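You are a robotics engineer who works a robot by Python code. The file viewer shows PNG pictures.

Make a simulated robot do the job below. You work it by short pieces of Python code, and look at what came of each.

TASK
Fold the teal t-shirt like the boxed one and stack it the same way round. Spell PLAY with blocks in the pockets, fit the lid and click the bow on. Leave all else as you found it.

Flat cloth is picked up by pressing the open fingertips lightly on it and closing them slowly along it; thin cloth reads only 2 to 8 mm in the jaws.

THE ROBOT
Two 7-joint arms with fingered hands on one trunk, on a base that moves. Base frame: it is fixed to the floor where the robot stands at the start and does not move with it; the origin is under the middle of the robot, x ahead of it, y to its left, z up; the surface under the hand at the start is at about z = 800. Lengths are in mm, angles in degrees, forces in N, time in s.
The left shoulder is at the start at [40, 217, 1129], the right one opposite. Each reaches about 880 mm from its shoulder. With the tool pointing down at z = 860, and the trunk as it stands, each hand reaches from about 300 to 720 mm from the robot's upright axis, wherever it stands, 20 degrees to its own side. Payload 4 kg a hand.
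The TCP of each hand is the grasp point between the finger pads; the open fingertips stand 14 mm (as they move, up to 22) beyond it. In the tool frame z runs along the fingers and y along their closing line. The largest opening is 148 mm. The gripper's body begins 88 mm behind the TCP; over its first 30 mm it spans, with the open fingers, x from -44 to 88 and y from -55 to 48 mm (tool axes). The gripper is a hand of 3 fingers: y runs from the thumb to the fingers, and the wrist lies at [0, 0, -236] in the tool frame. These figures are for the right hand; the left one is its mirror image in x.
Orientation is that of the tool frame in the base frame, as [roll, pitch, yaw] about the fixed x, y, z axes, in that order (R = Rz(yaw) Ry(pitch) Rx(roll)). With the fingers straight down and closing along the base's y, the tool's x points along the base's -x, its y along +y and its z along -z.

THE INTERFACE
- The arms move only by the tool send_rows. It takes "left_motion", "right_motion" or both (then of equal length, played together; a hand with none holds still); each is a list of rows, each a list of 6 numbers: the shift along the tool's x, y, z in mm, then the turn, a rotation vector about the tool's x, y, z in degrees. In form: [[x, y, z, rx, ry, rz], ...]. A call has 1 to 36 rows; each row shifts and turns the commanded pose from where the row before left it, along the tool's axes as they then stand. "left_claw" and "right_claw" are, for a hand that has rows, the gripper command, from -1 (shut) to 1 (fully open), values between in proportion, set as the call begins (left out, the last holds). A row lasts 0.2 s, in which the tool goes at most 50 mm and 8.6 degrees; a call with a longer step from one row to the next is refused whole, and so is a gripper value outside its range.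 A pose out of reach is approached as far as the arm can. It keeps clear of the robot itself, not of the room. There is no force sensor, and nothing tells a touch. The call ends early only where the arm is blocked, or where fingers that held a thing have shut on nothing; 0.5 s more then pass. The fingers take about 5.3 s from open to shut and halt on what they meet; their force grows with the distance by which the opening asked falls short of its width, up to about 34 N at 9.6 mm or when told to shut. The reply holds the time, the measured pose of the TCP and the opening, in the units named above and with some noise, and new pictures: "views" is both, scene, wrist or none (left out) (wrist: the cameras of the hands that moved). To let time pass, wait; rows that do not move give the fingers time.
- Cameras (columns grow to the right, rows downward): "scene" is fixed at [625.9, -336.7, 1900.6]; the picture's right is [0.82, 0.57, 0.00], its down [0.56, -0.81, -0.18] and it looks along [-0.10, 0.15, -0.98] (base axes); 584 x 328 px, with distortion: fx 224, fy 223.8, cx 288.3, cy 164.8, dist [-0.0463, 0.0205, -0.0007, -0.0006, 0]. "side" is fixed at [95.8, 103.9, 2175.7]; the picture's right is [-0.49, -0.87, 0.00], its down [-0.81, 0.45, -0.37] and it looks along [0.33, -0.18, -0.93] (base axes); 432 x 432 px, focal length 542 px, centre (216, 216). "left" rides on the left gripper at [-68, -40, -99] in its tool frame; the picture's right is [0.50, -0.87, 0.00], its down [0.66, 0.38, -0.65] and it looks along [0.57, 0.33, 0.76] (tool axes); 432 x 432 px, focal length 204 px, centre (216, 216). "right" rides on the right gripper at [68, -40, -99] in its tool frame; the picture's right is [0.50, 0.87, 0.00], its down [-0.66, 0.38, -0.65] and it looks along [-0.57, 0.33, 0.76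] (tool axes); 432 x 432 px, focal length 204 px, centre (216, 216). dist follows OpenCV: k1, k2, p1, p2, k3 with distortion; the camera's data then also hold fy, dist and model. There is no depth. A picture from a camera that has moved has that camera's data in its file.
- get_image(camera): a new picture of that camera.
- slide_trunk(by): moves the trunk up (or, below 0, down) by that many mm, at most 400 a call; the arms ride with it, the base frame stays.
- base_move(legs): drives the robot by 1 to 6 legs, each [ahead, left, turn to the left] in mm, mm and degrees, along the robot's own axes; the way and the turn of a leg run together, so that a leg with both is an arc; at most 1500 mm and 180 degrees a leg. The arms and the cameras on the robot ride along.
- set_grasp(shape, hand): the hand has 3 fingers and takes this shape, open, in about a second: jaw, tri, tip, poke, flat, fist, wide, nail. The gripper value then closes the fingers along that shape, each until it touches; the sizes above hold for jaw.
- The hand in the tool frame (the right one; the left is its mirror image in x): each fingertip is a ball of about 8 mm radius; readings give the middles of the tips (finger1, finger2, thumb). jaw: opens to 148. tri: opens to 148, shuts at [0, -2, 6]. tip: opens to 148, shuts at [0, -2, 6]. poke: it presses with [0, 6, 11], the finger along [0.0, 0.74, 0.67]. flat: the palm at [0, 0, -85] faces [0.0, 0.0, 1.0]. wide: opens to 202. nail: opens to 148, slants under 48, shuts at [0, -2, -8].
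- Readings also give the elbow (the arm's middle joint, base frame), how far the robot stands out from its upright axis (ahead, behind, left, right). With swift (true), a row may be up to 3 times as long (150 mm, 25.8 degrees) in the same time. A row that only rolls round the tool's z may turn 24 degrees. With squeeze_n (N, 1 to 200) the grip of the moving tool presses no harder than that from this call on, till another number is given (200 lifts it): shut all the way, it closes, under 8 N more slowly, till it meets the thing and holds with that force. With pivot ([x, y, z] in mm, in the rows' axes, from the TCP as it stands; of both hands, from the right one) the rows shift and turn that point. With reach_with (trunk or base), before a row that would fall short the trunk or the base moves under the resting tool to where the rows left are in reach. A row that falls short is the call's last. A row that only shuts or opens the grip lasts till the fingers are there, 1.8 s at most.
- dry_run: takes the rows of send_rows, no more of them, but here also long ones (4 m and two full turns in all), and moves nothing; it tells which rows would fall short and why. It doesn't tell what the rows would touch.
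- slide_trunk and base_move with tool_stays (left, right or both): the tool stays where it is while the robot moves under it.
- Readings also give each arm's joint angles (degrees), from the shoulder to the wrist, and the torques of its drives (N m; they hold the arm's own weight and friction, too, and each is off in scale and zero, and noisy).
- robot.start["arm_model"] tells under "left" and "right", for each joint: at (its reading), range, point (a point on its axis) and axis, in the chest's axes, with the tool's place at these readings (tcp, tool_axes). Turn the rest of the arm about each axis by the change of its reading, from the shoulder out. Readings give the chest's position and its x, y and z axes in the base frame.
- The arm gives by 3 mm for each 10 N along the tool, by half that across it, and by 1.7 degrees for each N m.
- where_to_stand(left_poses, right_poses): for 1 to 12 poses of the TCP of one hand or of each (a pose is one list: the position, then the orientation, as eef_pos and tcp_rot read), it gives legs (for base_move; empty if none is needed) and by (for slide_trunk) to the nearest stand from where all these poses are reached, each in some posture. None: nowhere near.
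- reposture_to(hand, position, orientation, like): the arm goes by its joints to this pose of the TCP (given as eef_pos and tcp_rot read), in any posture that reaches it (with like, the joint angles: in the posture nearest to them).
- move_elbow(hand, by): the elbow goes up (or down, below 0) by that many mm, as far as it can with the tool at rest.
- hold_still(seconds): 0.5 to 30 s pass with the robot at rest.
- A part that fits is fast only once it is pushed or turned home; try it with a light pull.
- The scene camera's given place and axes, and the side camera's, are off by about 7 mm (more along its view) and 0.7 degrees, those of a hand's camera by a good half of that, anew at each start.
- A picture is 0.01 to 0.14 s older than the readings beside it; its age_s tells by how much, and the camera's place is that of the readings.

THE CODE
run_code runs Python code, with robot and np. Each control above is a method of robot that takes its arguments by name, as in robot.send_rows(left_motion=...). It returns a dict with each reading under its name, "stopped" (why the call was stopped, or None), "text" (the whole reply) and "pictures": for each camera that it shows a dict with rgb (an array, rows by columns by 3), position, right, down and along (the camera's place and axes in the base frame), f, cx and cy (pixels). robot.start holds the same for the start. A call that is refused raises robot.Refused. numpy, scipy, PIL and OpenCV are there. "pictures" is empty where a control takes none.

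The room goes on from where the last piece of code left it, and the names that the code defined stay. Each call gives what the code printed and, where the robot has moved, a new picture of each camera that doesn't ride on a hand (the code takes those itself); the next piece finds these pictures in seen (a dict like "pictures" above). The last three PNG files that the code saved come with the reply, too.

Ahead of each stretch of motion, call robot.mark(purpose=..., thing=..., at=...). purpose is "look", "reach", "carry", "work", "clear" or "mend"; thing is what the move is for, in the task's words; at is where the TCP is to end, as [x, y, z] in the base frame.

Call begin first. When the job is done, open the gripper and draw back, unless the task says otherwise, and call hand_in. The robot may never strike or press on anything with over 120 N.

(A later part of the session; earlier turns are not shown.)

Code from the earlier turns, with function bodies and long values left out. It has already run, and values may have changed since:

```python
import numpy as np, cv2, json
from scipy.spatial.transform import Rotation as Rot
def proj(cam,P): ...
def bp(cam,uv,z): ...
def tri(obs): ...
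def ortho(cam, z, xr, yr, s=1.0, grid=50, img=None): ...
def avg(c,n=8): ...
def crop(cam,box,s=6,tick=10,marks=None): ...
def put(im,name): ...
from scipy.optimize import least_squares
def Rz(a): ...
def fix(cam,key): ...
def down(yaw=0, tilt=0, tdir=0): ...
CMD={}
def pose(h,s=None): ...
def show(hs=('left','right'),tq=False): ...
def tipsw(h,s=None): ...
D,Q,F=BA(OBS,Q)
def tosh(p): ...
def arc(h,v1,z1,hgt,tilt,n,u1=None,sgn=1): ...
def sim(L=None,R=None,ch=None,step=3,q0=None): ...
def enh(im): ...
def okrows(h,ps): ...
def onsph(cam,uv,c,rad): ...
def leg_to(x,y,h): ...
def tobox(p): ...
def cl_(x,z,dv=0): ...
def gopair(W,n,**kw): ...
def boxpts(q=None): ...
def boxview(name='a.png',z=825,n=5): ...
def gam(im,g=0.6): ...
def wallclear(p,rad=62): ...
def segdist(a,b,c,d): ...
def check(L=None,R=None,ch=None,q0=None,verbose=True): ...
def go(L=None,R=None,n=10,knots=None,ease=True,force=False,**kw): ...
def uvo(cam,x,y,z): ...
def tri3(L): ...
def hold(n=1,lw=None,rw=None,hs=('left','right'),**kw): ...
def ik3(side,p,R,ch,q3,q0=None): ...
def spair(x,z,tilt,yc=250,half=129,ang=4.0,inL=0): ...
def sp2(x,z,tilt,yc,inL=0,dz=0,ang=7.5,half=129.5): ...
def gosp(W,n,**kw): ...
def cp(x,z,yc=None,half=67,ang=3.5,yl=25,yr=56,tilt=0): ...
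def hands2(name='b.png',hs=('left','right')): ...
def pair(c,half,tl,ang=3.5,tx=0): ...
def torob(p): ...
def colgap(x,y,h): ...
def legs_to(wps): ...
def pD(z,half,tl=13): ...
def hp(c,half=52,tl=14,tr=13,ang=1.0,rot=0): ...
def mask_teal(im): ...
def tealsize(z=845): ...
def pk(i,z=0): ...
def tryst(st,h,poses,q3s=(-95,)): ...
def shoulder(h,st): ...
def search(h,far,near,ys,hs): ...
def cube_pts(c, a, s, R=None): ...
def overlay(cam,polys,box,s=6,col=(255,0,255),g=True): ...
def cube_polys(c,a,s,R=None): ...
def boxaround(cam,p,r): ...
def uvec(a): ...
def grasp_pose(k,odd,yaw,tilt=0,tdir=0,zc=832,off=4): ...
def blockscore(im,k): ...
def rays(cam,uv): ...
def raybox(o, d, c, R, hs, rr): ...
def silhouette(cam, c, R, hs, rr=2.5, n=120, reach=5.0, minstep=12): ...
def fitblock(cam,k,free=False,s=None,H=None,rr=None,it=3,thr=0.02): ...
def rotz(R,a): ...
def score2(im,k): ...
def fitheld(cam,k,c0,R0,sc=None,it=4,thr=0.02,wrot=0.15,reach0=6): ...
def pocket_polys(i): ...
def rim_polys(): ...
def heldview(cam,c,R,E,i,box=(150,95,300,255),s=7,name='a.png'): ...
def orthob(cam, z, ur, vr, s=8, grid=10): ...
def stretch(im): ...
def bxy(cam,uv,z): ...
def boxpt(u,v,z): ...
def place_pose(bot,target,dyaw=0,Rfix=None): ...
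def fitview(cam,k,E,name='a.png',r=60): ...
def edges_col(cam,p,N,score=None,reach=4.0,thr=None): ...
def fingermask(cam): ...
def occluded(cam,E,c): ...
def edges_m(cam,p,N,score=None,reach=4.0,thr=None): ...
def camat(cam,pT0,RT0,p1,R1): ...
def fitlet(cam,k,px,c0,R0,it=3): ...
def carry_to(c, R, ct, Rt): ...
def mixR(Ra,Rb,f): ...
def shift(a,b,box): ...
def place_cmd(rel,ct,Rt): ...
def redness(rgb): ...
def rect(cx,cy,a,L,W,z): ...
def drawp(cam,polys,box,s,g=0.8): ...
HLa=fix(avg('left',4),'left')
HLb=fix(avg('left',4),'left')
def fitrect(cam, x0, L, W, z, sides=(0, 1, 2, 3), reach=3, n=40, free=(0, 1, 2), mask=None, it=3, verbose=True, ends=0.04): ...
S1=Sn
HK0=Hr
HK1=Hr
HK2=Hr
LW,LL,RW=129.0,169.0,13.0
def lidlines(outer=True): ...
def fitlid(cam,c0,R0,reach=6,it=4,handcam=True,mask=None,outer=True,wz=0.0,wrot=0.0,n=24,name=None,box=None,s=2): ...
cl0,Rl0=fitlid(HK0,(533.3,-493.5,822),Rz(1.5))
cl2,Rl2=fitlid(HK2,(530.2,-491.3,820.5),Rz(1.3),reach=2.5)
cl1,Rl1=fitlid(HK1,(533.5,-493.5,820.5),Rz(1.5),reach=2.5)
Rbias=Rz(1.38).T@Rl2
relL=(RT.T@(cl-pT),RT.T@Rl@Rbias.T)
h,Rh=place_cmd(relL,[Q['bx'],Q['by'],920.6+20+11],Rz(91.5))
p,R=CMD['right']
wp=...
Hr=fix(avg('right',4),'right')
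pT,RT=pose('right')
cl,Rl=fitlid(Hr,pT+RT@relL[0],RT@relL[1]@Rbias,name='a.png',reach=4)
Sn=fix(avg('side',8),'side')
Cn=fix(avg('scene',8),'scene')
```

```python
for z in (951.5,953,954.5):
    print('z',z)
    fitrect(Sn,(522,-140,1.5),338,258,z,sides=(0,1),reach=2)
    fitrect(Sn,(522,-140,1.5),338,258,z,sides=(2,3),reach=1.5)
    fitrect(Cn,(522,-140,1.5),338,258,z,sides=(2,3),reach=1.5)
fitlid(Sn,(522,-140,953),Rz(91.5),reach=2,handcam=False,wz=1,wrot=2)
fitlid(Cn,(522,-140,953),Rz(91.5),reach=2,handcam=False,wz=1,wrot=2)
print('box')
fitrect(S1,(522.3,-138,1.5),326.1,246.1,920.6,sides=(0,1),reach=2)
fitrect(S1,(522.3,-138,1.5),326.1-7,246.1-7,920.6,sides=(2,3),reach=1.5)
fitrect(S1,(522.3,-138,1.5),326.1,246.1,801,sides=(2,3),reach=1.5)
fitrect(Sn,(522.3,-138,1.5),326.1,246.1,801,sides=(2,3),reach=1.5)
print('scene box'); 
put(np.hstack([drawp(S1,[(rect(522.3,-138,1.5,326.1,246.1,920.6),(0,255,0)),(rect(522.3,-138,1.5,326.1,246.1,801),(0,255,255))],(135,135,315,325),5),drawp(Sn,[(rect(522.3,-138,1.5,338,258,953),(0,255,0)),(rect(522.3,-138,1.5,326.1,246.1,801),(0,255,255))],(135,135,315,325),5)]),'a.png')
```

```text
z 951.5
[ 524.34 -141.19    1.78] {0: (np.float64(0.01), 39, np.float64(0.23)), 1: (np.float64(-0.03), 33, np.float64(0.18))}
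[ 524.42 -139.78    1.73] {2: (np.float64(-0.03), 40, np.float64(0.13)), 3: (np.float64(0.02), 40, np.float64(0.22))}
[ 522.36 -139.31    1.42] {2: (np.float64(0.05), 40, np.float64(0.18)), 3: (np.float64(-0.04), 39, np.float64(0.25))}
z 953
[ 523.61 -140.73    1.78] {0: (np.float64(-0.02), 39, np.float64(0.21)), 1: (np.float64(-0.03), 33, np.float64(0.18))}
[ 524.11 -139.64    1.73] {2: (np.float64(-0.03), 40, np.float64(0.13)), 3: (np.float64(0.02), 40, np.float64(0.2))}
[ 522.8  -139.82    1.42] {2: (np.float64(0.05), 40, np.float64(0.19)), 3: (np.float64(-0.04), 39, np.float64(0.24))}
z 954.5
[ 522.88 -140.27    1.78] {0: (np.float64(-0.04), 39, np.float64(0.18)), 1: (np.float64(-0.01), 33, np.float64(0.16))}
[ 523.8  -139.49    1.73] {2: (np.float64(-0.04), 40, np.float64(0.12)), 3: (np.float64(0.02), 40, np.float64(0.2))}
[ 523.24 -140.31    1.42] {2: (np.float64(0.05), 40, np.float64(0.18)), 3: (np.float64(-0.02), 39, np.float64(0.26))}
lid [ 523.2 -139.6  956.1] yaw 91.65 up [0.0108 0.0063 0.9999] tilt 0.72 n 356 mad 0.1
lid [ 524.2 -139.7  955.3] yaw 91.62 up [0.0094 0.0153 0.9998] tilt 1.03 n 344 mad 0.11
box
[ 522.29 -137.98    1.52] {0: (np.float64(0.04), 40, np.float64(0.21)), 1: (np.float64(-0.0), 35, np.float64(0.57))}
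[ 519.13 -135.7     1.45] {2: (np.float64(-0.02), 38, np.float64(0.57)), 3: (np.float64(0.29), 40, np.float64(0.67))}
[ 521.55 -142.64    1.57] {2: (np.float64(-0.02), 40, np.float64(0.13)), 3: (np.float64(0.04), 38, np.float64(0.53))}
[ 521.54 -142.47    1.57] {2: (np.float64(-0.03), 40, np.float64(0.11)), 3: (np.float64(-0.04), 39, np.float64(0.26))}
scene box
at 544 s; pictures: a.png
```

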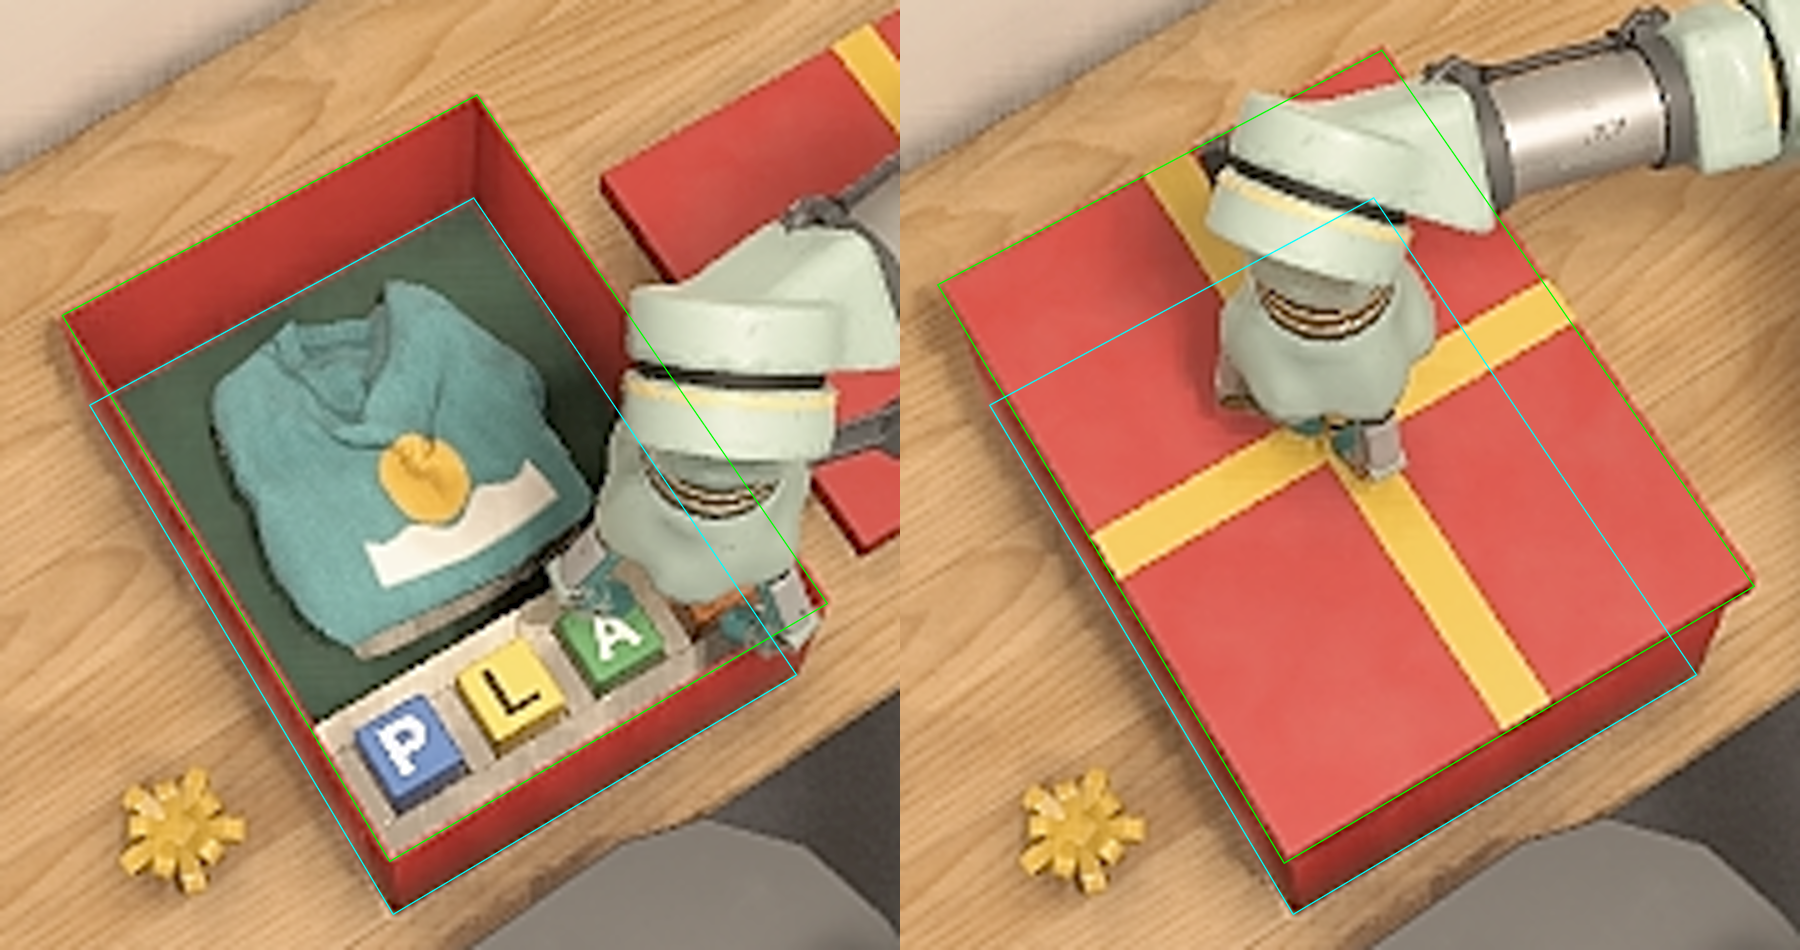

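```python
Rtrue=Rl@Rbias.T
t=carry_to(cl,Rtrue,cl+[-0.3,1.5,-17],Rot.from_rotvec([0.001,-0.002,0]).as_matrix()@Rz(91.36)); print(t[0]-CMD['right'][0])
p,R=CMD['right']
robot.mark(purpose='carry',thing='lid',at=list(t[0]-[0,0,12]))
go(R=[(t[0]+[0,0,10],t[1]),t],n=5)
show(('right',),True)
Hr=fix(avg('right',4),'right'); pT,RT=pose('right')
print('pred',(pT+RT@relL[0]).round(1))
cl,Rl=fitlid(Hr,pT+RT@relL[0],RT@relL[1]@Rbias,reach=4); print('true up',(Rl@Rbias.T)[:,2].round(4))
Sn=fix(avg('side',6),'side')
fitlid(Sn,cl+[1,2,2],Rl,reach=2,handcam=False,wz=1,wrot=0.5)
fitrect(Sn,(522.3,-138,1.5),326.1,246.1,801,sides=(2,3),reach=1.5)
put(crop(Sn,(125,130,325,330),5),'b.png')
```

```text
[ -0.38840754   1.38312562 -16.958126  ]
right [ 524.6 -137.   952.1] [179.2, 0.1, -28.0] dev [-0.1 -1.   0. ] w 10.5 tips [[12.0, 7.5, 5.0], [-11.6, 7.2, 4.9], [-1.0, -9.4, 4.6]] 
   q [111.5, 29.9, -91.1, 104.9, -108.5, 116.8, -20.5] elb [448.0, -403.0, 1159.0] [15.67, -0.76, 6.73, -1.2, 0.05, -0.08, 0.11]
t 545.5 stopped None base [71.2, -63.6, 4.9] chest [73.4, -61.5, 1037.2]
pred [ 522.1 -140.5  935.4]
lid [ 521.6 -140.6  935.7] yaw 91.64 up [0.0105 0.0053 0.9999] tilt 0.67 n 167 mad 0.22
true up [6.e-04 4.e-03 1.e+00]
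lid [ 523.6 -138.4  937.7] yaw 91.93 up [0.0051 0.0053 1.    ] tilt 0.42 n 357 mad 0.08
[ 521.71 -146.49    1.83] {2: (np.float64(-0.04), 40, np.float64(0.22)), 3: (np.float64(-0.02), 40, np.float64(0.21))}
at 545 s; pictures: scene, side, b.png
```

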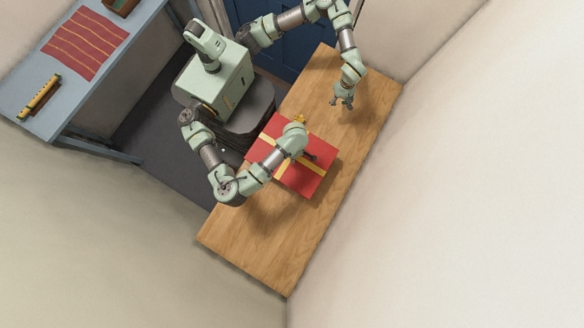

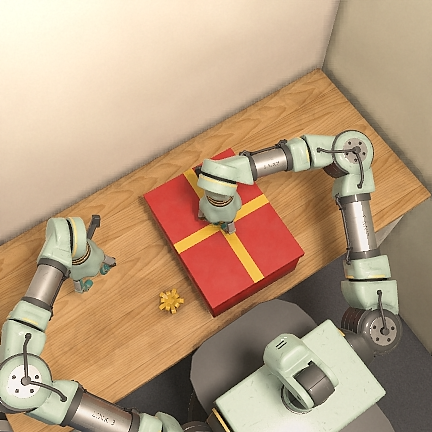

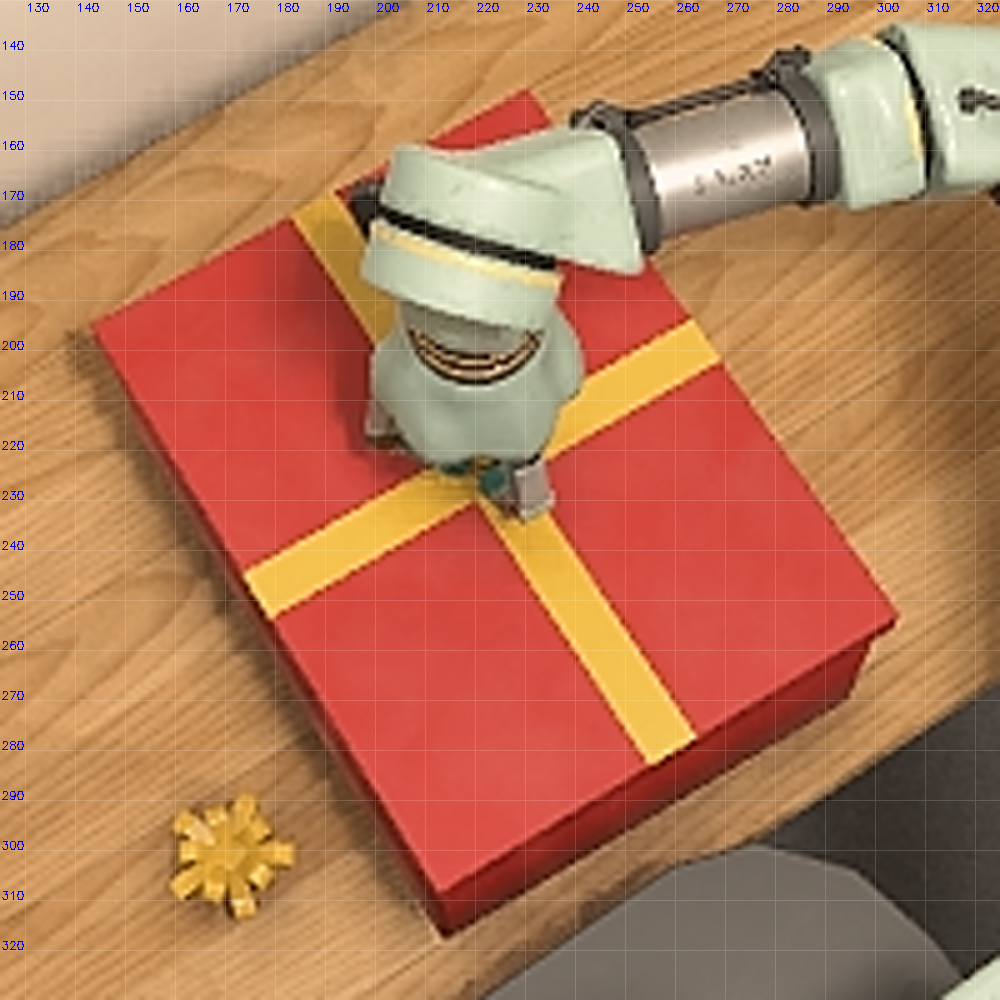

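```python
p,R=CMD['right']
robot.mark(purpose='work',thing='lid',at=list(p-[0,0,15]))
go(R=[(p+[-0.3,0,-14],Rz(-0.15)@R)],n=4)
show(('right',),True)
Hr=fix(avg('right',4),'right'); pT,RT=pose('right')
print('pred',(pT+RT@relL[0]).round(1))
cl,Rl=fitlid(Hr,pT+RT@relL[0],RT@relL[1]@Rbias,reach=4); print('true up',(Rl@Rbias.T)[:,2].round(4))
Sn=fix(avg('side',6),'side')
_=fitlid(Sn,cl+[2,2,2],Rl,reach=2,handcam=False,wz=1,wrot=0.5)
```

```text
right [ 524.  -136.4  938.7] [179.3, 0.1, -28.0] dev [-0.4 -0.4  0.6] w 10.5 tips [[12.0, 7.5, 5.0], [-11.6, 7.2, 4.9], [-1.0, -9.4, 4.6]] 
   q [109.9, 30.1, -91.3, 106.2, -109.3, 115.5, -18.9] elb [451.0, -404.0, 1150.0] [15.14, -0.57, 6.65, -0.76, 0.13, -0.07, 0.11]
t 546.5 stopped None base [71.2, -63.6, 4.9] chest [73.4, -61.4, 1037.3]
pred [ 521.5 -139.9  922. ]
lid [ 521.1 -140.   922.4] yaw 91.67 up [ 1.140e-02 -7.000e-04  9.999e-01] tilt 0.65 n 167 mad 0.2
true up [ 0.0015 -0.0019  1.    ]
lid [ 523.  -137.8  924.4] yaw 91.96 up [ 0.0035 -0.0045  1.    ] tilt 0.33 n 356 mad 0.08
at 547 s; pictures: scene, side
```

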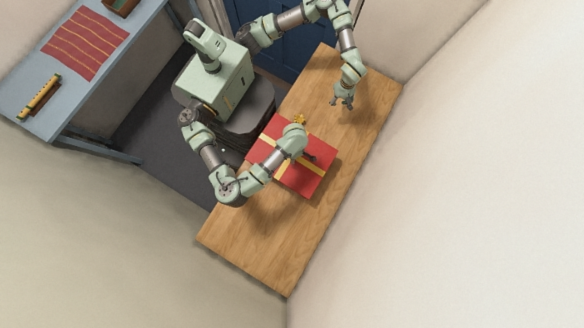

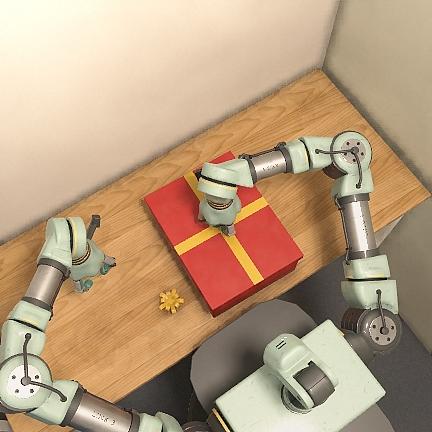

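```python
p,R=CMD['right']; zseat=p[2]
robot.mark(purpose='work',thing='lid',at=list(p-[0,0,1]))
go(R=[(p+[0,0,-7],R)],n=3)
show(('right',),True)
Hr=fix(avg('right',3),'right'); pT,RT=pose('right')
cl,Rl=fitlid(Hr,pT+RT@relL[0],RT@relL[1]@Rbias,reach=4); print('true up',(Rl@Rbias.T)[:,2].round(4))
Sn=fix(avg('side',6),'side')
_=fitlid(Sn,cl+[2,2,2],Rl,reach=2,handcam=False,wz=1,wrot=0.5)
put(crop(Sn,(190,230,320,330),8),'b.png')
```

```text
right [ 524.1 -136.2  937.8] [179.5, 0.0, -28.5] dev [-0.3 -0.2  6.7] w 10.6 tips [[12.0, 7.5, 5.0], [-11.4, 7.1, 5.1], [-1.0, -9.4, 4.6]] 
   q [109.6, 30.2, -91.2, 106.2, -109.5, 115.2, -18.4] elb [451.0, -404.0, 1149.0] [10.65, -1.19, 3.48, -0.06, 0.07, -0.19, 0.09]
t 547.3 stopped None base [71.2, -63.6, 4.9] chest [72.3, -61.3, 1037.4]
lid [ 521.2 -139.7  921.5] yaw 91.43 up [ 1.030e-02 -3.000e-04  9.999e-01] tilt 0.59 n 169 mad 0.16
true up [ 4.0e-04 -1.5e-03  1.0e+00]
lid [ 523.2 -137.7  923.5] yaw 91.73 up [ 0.0039 -0.0038  1.    ] tilt 0.31 n 357 mad 0.08
at 547 s; pictures: scene, side, b.png
```

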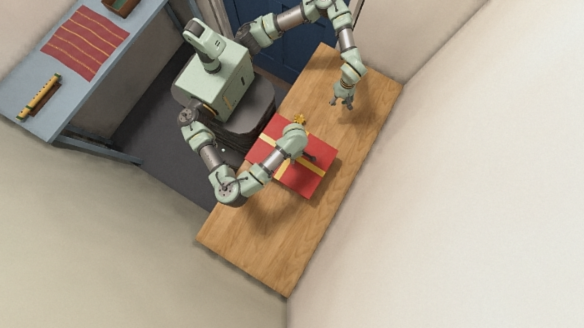

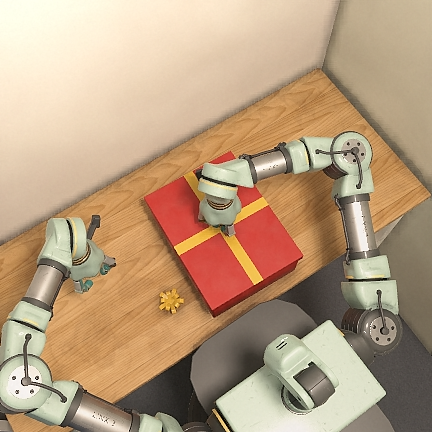

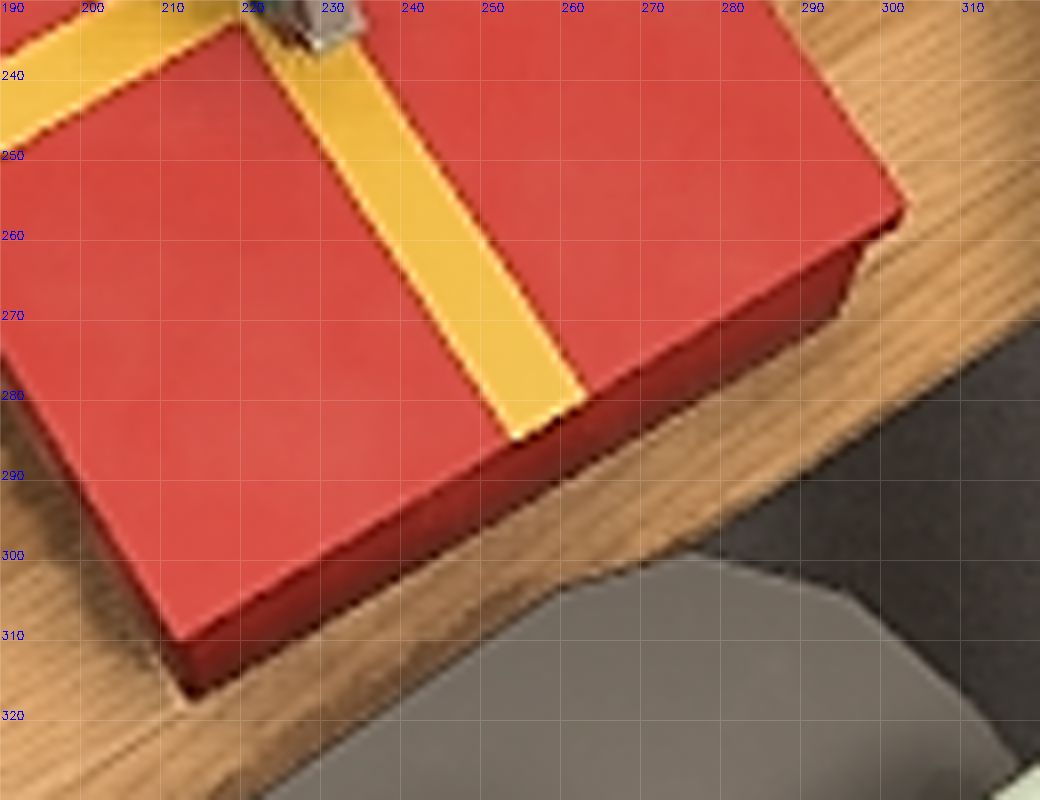

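```python
KN=np.array([521.2,-139.7,921.5]); 
def pxof(h,p,R,P):
    s=1 if h=='right' else -1
    cam=dict(position=np.array(p)+R@[68*s,-40,-99],right=R@[0.5,0.866*s,0],down=R@[-0.66*s,0.38,-0.65],along=R@[-0.57*s,0.33,0.76],f=204,cx=216,cy=216)
    return proj(cam,P).round(0),cam['position'].round(0)
for yaw,tilt,tdir,p in [(95,0,0,(560,-300,960)),(100,20,100,(545,-300,955)),(100,25,110,(560,-290,955)),(110,25,110,(560,-290,955)),(90,25,110,(560,-290,955)),(90,25,-70,(560,-290,955)),(105,25,-70,(560,-290,955))]:
    R=down(yaw,tilt,tdir); print(yaw,tilt,tdir,p,'toolz',R[:,2].round(2),*pxof('right',p,R,[KN,KN+[0,0,16],KN+[0,0,45]]))
Vb=np.array([441.7,56,826])
put(np.hstack([ortho(HLa,826,(392,492),(6,106),6,10),ortho(Sn,826,(392,492),(6,106),6,10)]),'a.png')
```

```text
95 0 0 (560, -300, 960) toolz [ 0.  0. -1.] [[169. 285.]
 [167. 298.]
 [162. 323.]] [ 606. -364. 1059.]
100 20 100 (545, -300, 955) toolz [ 0.06 -0.34 -0.94] [[130. 335.]
 [126. 352.]
 [117. 388.]] [ 590. -323. 1071.]
100 25 110 (560, -290, 955) toolz [ 0.14 -0.4  -0.91] [[146. 348.]
 [143. 365.]
 [135. 404.]] [ 595. -304. 1076.]
110 25 110 (560, -290, 955) toolz [ 0.14 -0.4  -0.91] [[117. 343.]
 [112. 360.]
 [101. 401.]] [ 604. -295. 1073.]
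90 25 110 (560, -290, 955) toolz [ 0.14 -0.4  -0.91] [[174. 352.]
 [172. 368.]
 [167. 405.]] [ 583. -312. 1078.]
90 25 -70 (560, -290, 955) toolz [-0.14  0.4  -0.91] [[190. 235.]
 [188. 246.]
 [185. 268.]] [ 612. -390. 1012.]
105 25 -70 (560, -290, 955) toolz [-0.14  0.4  -0.91] [[166. 228.]
 [163. 239.]
 [156. 261.]] [ 628. -378. 1015.]
at 547 s; pictures: a.png
```

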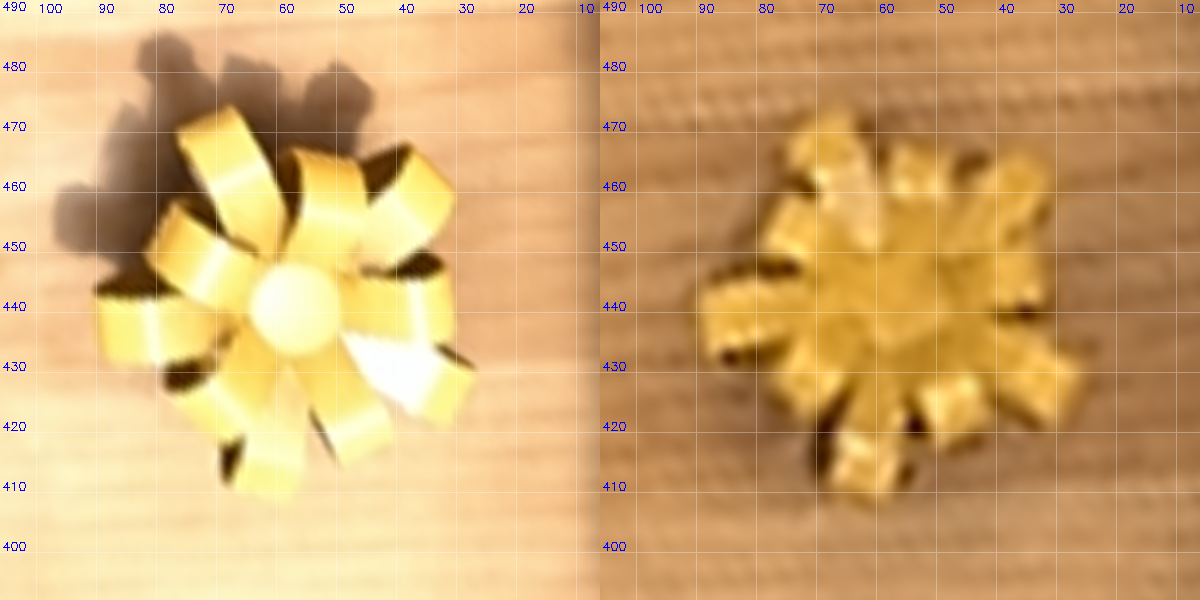

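```python
p,R=CMD['right']
robot.mark(purpose='clear',thing='lid',at=[555,-300,962])
go(R=[(p+[0,0,7.5],R)],n=2)
hold(1,rw=30,hs=('right',))
p,R=CMD['right']
Rp=down(100,20,-70)
wpR=[(p+[0,0,28],R),(np.array([540,-215,978.]),mixR(R,Rp,0.5)),(np.array([555,-305,965.]),Rp)]
wpL=[(np.array([520,140,945.]),down(15)),(np.array([460,75,915.]),down(50)),(np.array([440.7,57.5,875.]),down(60))]
go(L=wpL,R=wpR,n=14,dry=True)
```

```text
check: wall 106 arm-arm 304 err 0.0 elbow z 1107 joint margin 22 {'left': ([120, 25, -112, 122, -94, 83, 29], [379, 316, 1198]), 'right': ([107, 56, -88, 93, -102, 120, -4], [368, -540, 1107])}
DRY every row is in reach
left fingertips at the last pose, as now bent (base frame): [[440.0, 82.0, 869.0], [420.0, 46.0, 869.0], [461.0, 46.0, 869.0]]
right fingertips at the last pose, as now bent (base frame): [[545.0, -324.0, 953.0], [539.0, -287.0, 967.0], [576.0, -300.0, 958.0]]
at 549 s; pictures: scene, side
```

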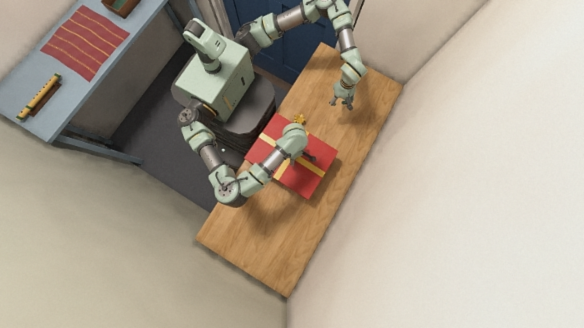

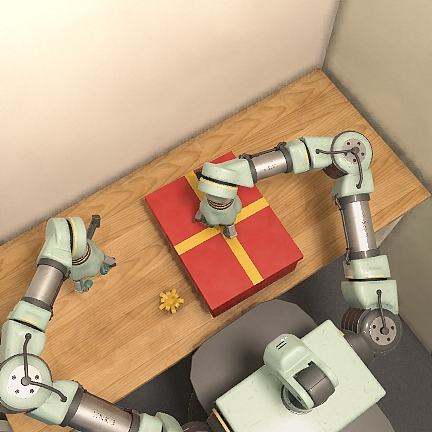

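```python
robot.mark(purpose='reach',thing='bow',at=[440.7,57,822])
go(L=wpL,R=wpR,n=14,lw=80)
show()
Hl=fix(avg('left',4),'left'); HB0=Hl; Hr=fix(avg('right',4),'right'); HRp=Hr
put(np.hstack([crop(Hl,(0,0,432,432),2,40),crop(Hr,(0,0,432,432),2,40)]),'a.png')
put(crop(Hl,(160,110,280,230),8),'b.png')
put(ortho(Hl,826,(392,492),(6,106),9,10),'c.png')
```

```text
left [441.   57.6 875. ] [-179.9, 0.2, -120.2] dev [0.3 0.1 0. ] w 79.8 tips [[-40.3, 24.1, 6.1], [41.2, 24.2, 5.9], [-0.4, -47.8, 6.4]] 
   q [120.2, 25.9, -112.1, 123.1, -94.7, 82.4, 29.8] elb [377.0, 317.0, 1201.0] 
right [ 554.3 -305.7  964.8] [176.5, 19.9, -80.3] dev [-0.7 -0.7 -0.2] w 28.1 tips [[19.7, 11.2, 5.3], [-20.2, 11.1, 6.2], [0.0, -23.7, 6.2]] 
   q [107.4, 56.9, -87.8, 94.2, -101.3, 119.5, -3.4] elb [365.0, -545.0, 1107.0] 
t 553.5 stopped None base [71.2, -63.6, 4.9] chest [73.0, -62.8, 1038.3]
at 554 s; pictures: scene, side, a.png, b.png, c.png
```

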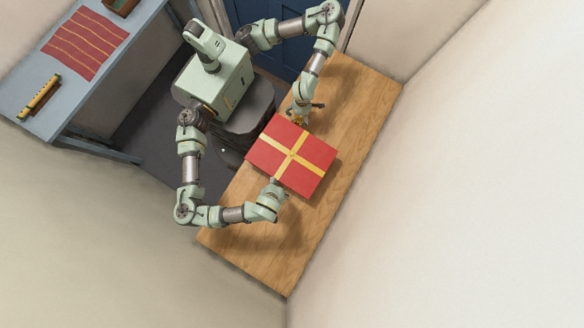

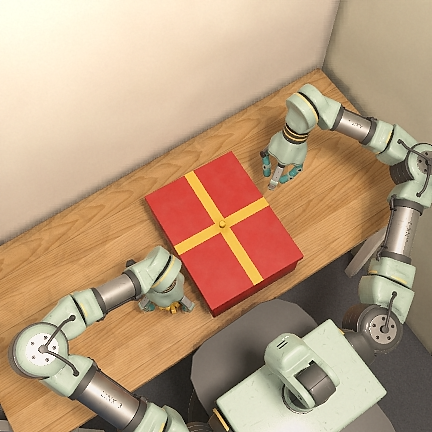

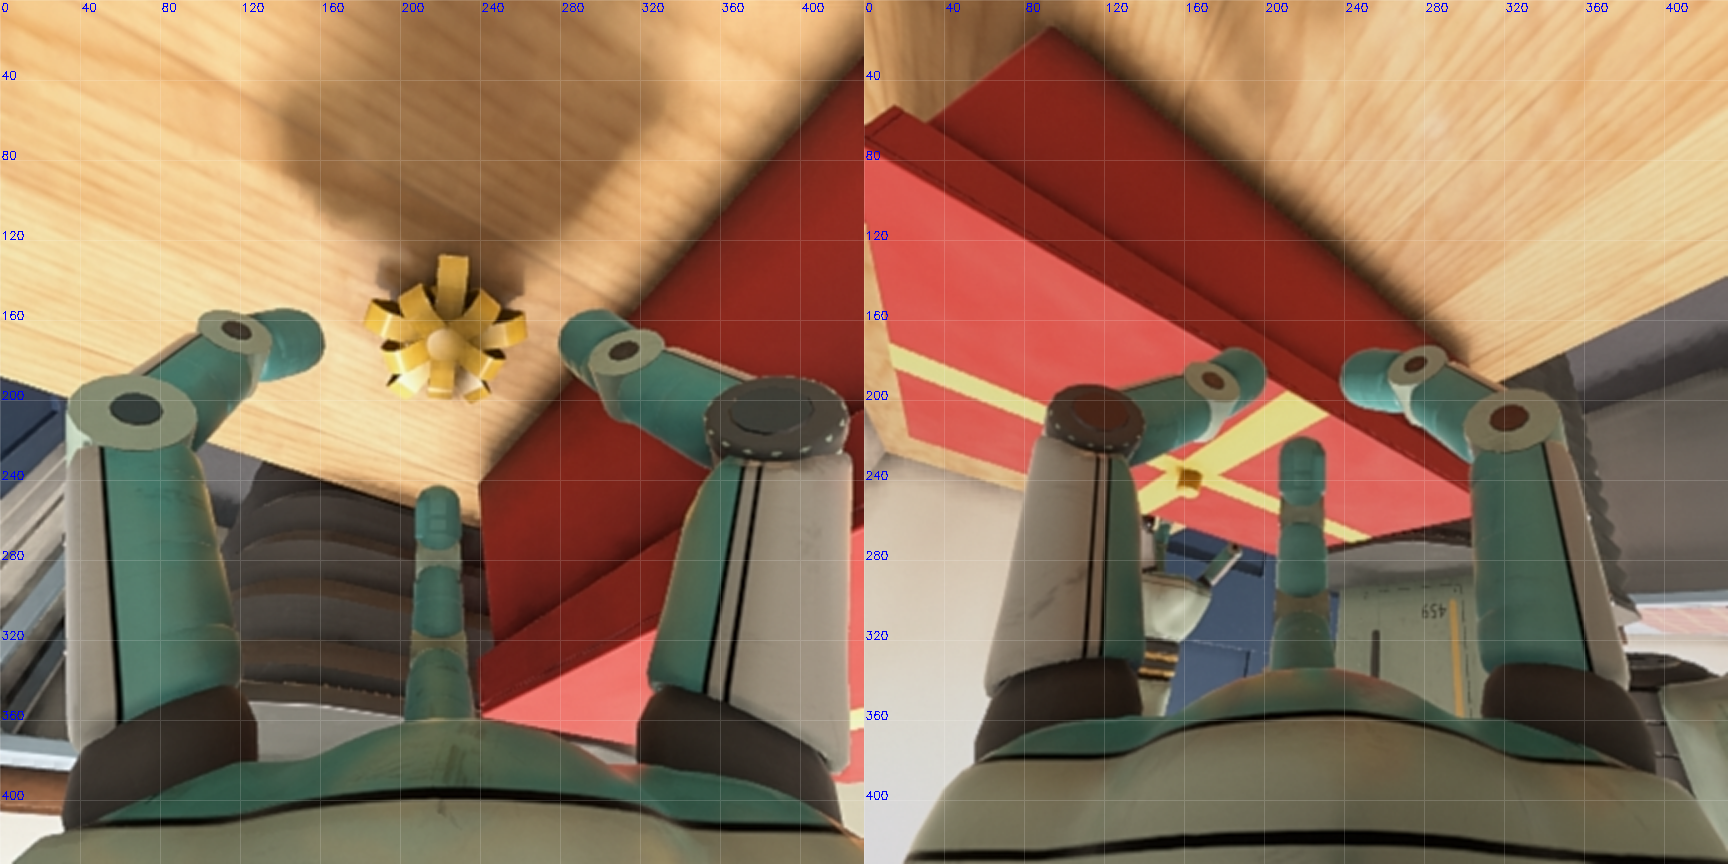

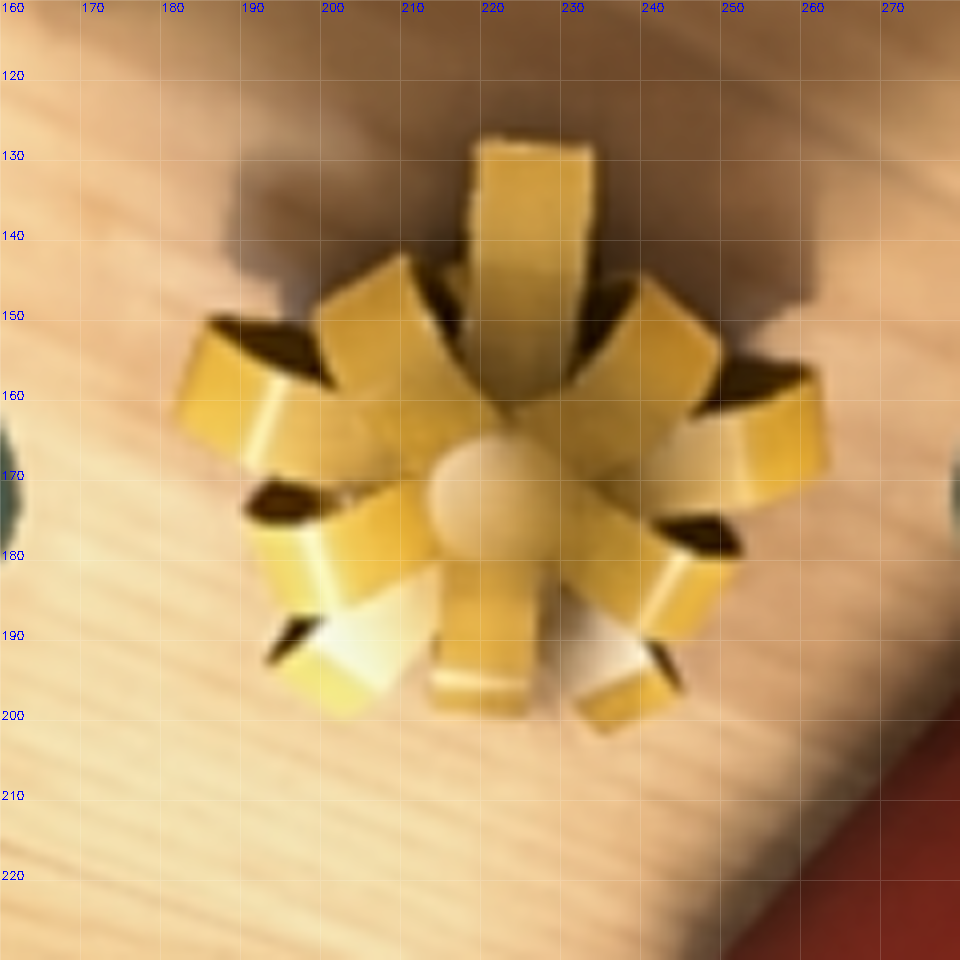

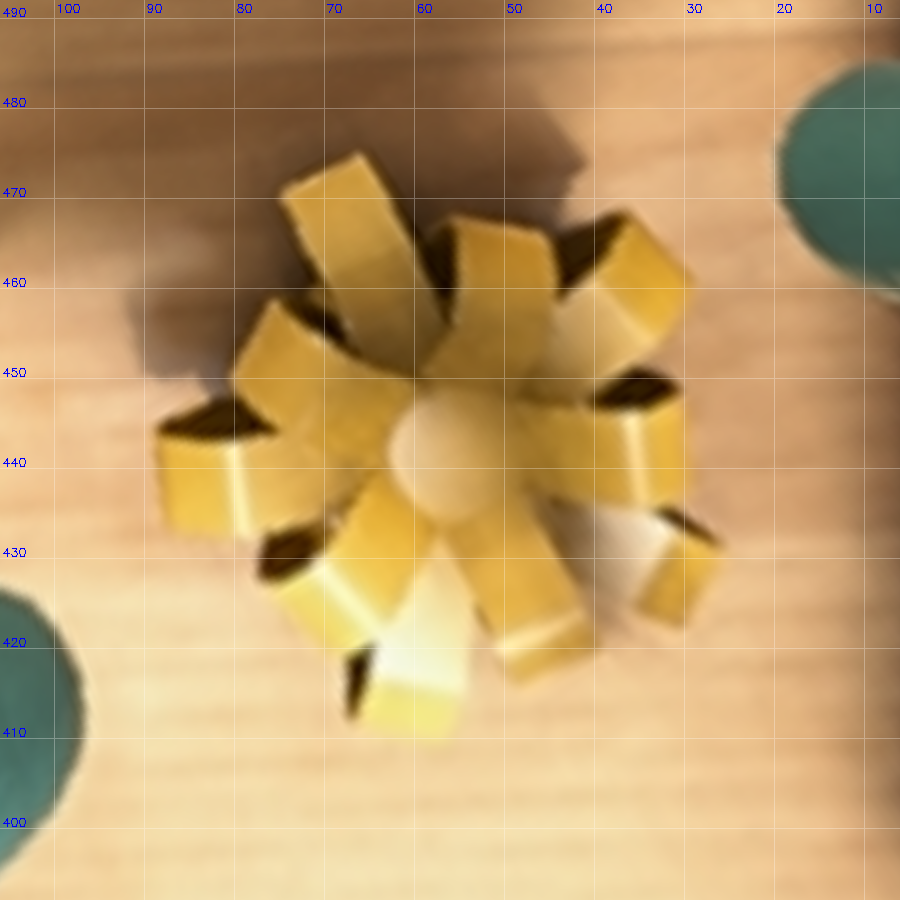

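```python
capv=[(HLa,(342.4,110.2)),(HLb,(391.7,126.6)),(HB0,(221.8,172.2))]
print(tri(capv)); print(tri(capv+[(Sn,(171.3,300.5))]))
# corners of loops: (HLa),(HLb),(HB0)
T={'L22a':[(315.2,92.5),(360,119.5),(219.5,127.5)],'L22b':[(324.5,81.7),(367.5,109),(234.3,128.5)],
 'L314b':[(370.8,74),(416,91),(263.5,168.5)],'L314a':[(361,69.6),(404,90),(262,156)],
 'L94a':[(307,125.7),(356.5,147),(186,149.5)],'L94b':[(312,134),(363,153),(181.5,162)],
 'S349a':[(337.5,83.7),(382,107.5),(240,144)],'S349b':[(350,79),(394,100.7),(250.5,154)],
 'S58a':[(317.5,104.5),(365,126),(211,141.7)],'S58b':[(314,116),(363.5,137.5),(199,149)]}
for k,v in T.items():
    P,e=tri(list(zip((HLa,HLb,HB0),v))); print(k,P.round(1),'r %.1f'%np.hypot(P[0]-441.5,P[1]-56),e)
for z in (822,826,830): print(z,bp(HB0,(221.8,172.2),z).round(1))
put(np.hstack([gam(crop(HB0,(175,120,270,210),10),0.6) if False else stretch(crop(HB0,(175,120,270,210),10))]),'a.png')
```

```text
(array([441.61254927,  56.66191733, 826.65250264]), [0.4, 0.2, 0.6])
(array([441.64686546,  56.12456298, 826.48183819]), [0.8, 0.7, 0.3, 1.5])
L22a [468.9  75.1 821.8] r 33.4 [0.5, 0.5, 0.9]
L22b [473.6  65.8 822. ] r 33.6 [0.5, 0.7, 1.0]
L314b [461.5  31.3 828.9] r 31.8 [0.6, 0.5, 0.9]
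L314a [468.2  37.2 825.6] r 32.7 [0.6, 0.6, 0.8]
L94a [441.6  89.3 820.9] r 33.3 [0.5, 0.6, 1.1]
L94b [432.7  88.  825.6] r 33.2 [0.6, 0.4, 0.8]
S349a [467.5  57.  826.2] r 26.1 [0.6, 0.4, 0.9]
S349b [465.3  46.3 825.8] r 25.7 [0.5, 0.9, 1.3]
S58a [455.7  74.1 817.9] r 23.0 [0.8, 0.6, 0.5]
S58b [448.   80.6 822.4] r 25.5 [0.6, 0.3, 0.6]
822 [439.9  54.9 822. ]
826 [441.7  56.1 826. ]
830 [443.5  57.2 830. ]
at 554 s; pictures: a.png
```

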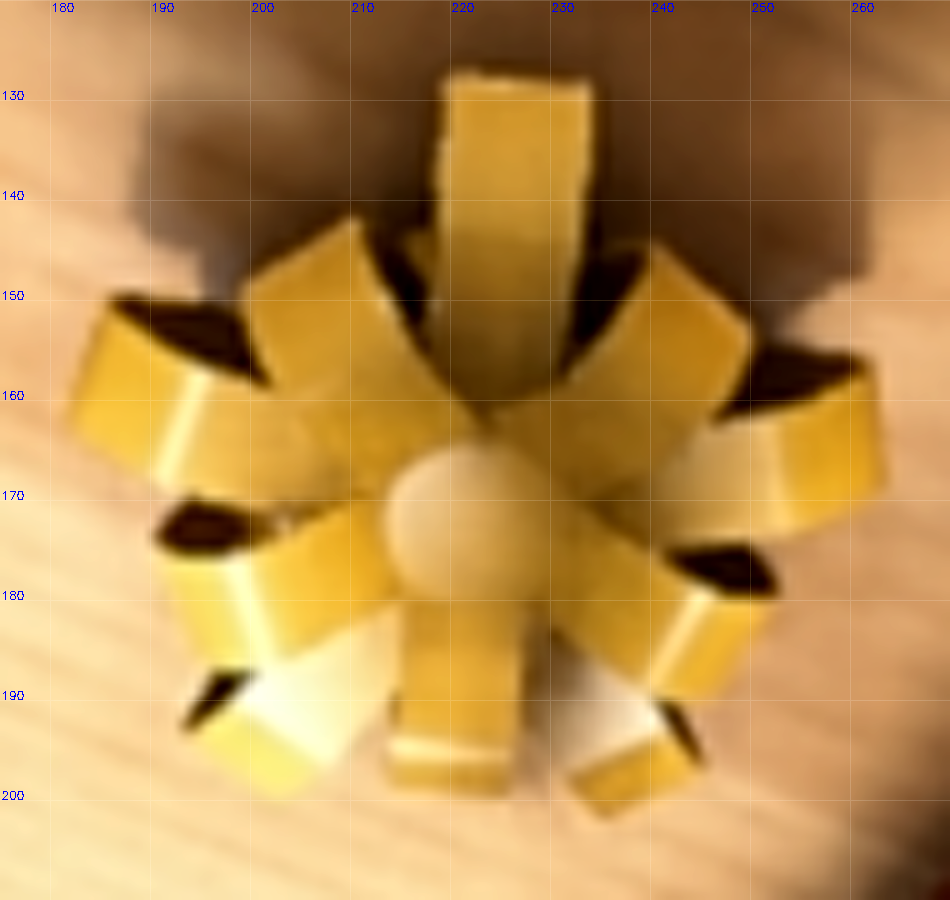

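```python
gB=np.array([441.4,56.2,821.5]); RB=down(60)
robot.mark(purpose='reach',thing='bow',at=list(gB))
go(L=[(gB+[0,0,25],RB),(gB,RB)],n=5,lw=74)
show(('left',),True)
Hl=fix(avg('left',4),'left'); HB1=Hl
put(crop(Hl,(150,130,290,260),7),'b.png')
put(crop(Hl,(0,0,432,432),2,40),'a.png')
```

```text
left [441.9  56.8 821.1] [-179.9, 0.2, -120.3] dev [ 0.5  0.6 -0.4] w 73.6 tips [[-38.2, 21.6, 4.9], [38.8, 21.8, 6.0], [0.3, -45.0, 6.2]] 
   q [113.9, 24.7, -115.4, 124.4, -101.9, 78.2, 35.5] elb [396.0, 312.0, 1167.0] [14.13, -0.21, 3.14, -0.64, 0.14, -0.29, -0.31]
t 555.1 stopped None base [71.2, -63.6, 4.9] chest [73.1, -62.9, 1038.3]
at 555 s; pictures: scene, side, b.png, a.png
```

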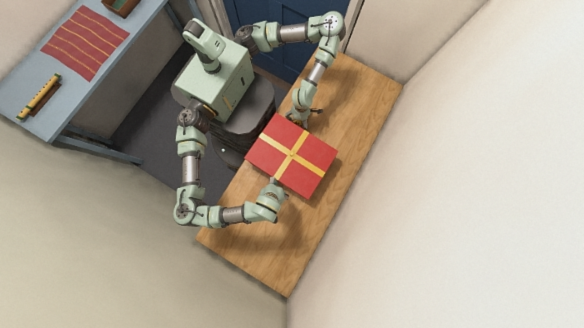

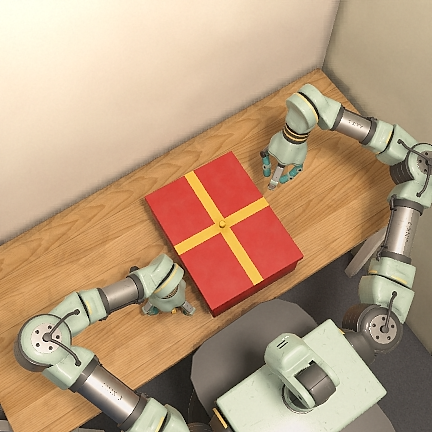

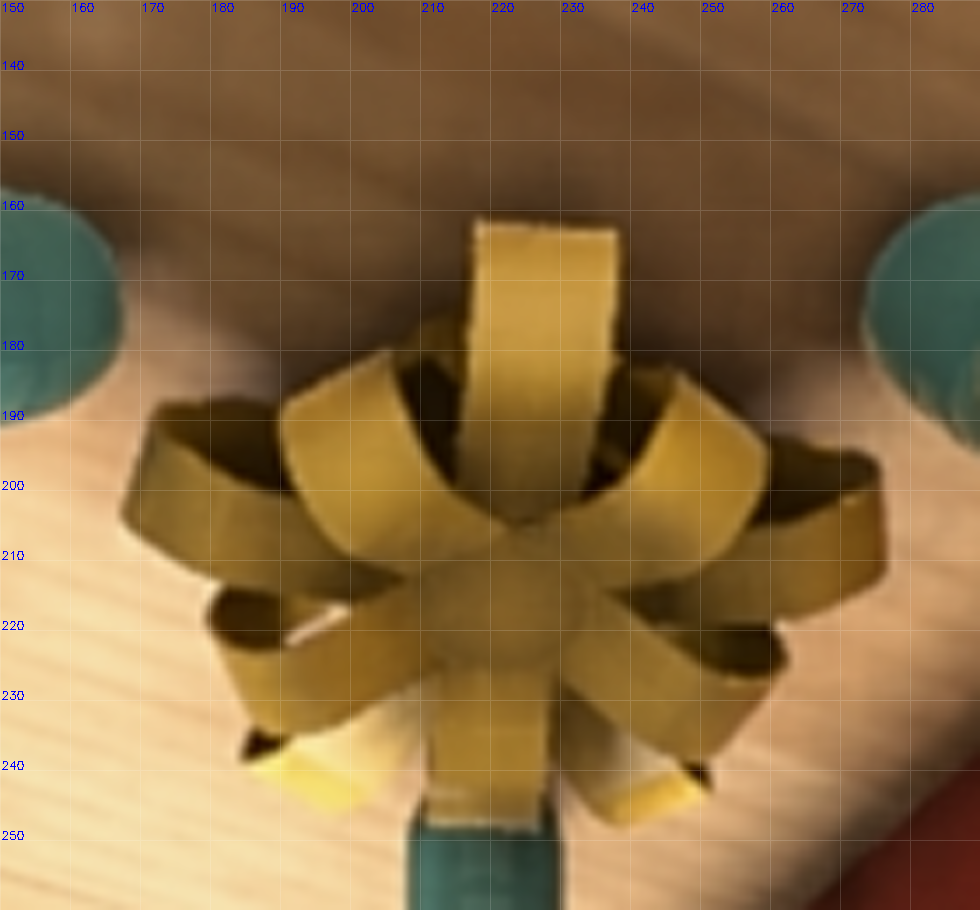

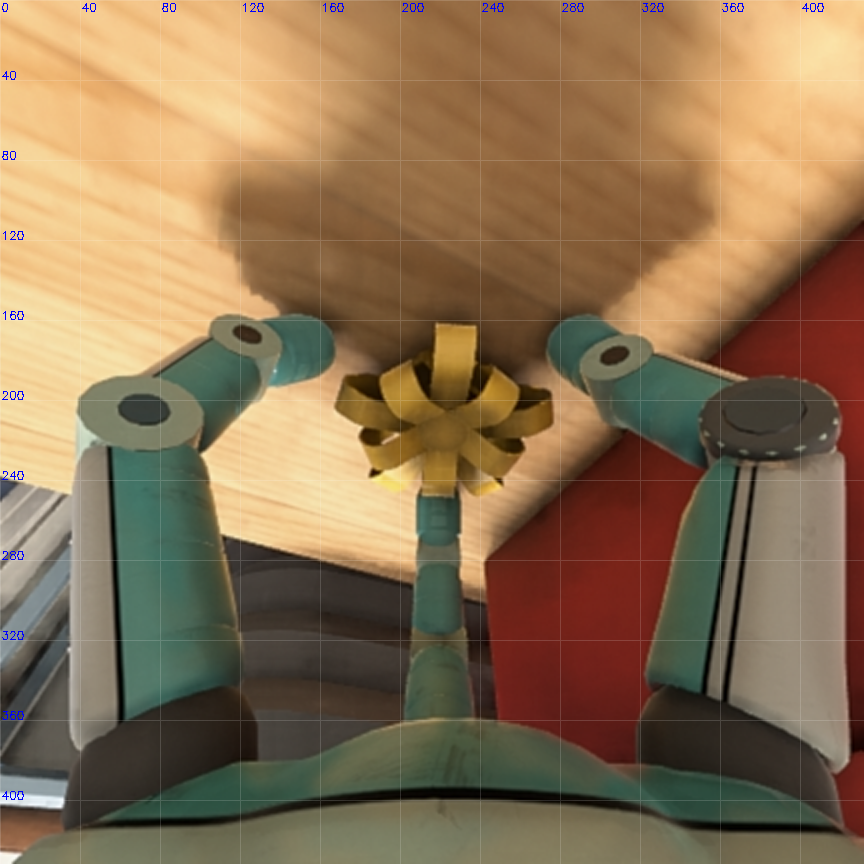

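```python
for q in [(213,175.5),(207,179.5),(245,183),(238,181)]:
    P=bp(HB1,q,801); print(P.round(1),np.hypot(P[0]-441.6,P[1]-56.3).round(1))
print(tri(capv+[(HB1,(221.8,217))]))
robot.mark(purpose='reach',thing='bow',at=list(gB))
hold(2,lw=0,hs=('left',),squeeze_n=10)
show(('left',),True)
print(np.round(tipsw('left'),1))
Hl=fix(avg('left',4),'left'); HB2=Hl
put(crop(Hl,(150,130,290,260),7),'b.png')
```

```text
[450.8  67.4 801. ] 14.4
[446.3  69.4 801. ] 13.9
[456.6  46.  801. ] 18.2
[455.6  50.9 801. ] 15.0
(array([442.06208972,  56.66996424, 827.3429682 ]), [0.6, 0.4, 0.3, 0.7])
left [441.9  56.9 821.2] [-179.9, 0.2, -120.2] dev [ 0.5  0.7 -0.3] w 36.5 tips [[-22.9, 12.9, 4.7], [19.6, 10.5, 4.7], [0.1, -25.2, 5.5]] 
   q [113.9, 24.7, -115.4, 124.4, -101.9, 78.2, 35.5] elb [396.0, 312.0, 1167.0] [14.01, -0.58, 3.99, -1.46, 0.13, -0.27, -0.24]
t 557.5 stopped None base [71.2, -63.6, 4.9] chest [73.1, -62.9, 1038.3]
[[442.3  83.2 816.6]
 [423.   45.3 816.4]
 [463.6  44.1 815.7]]
at 557 s; pictures: scene, side, b.png
```

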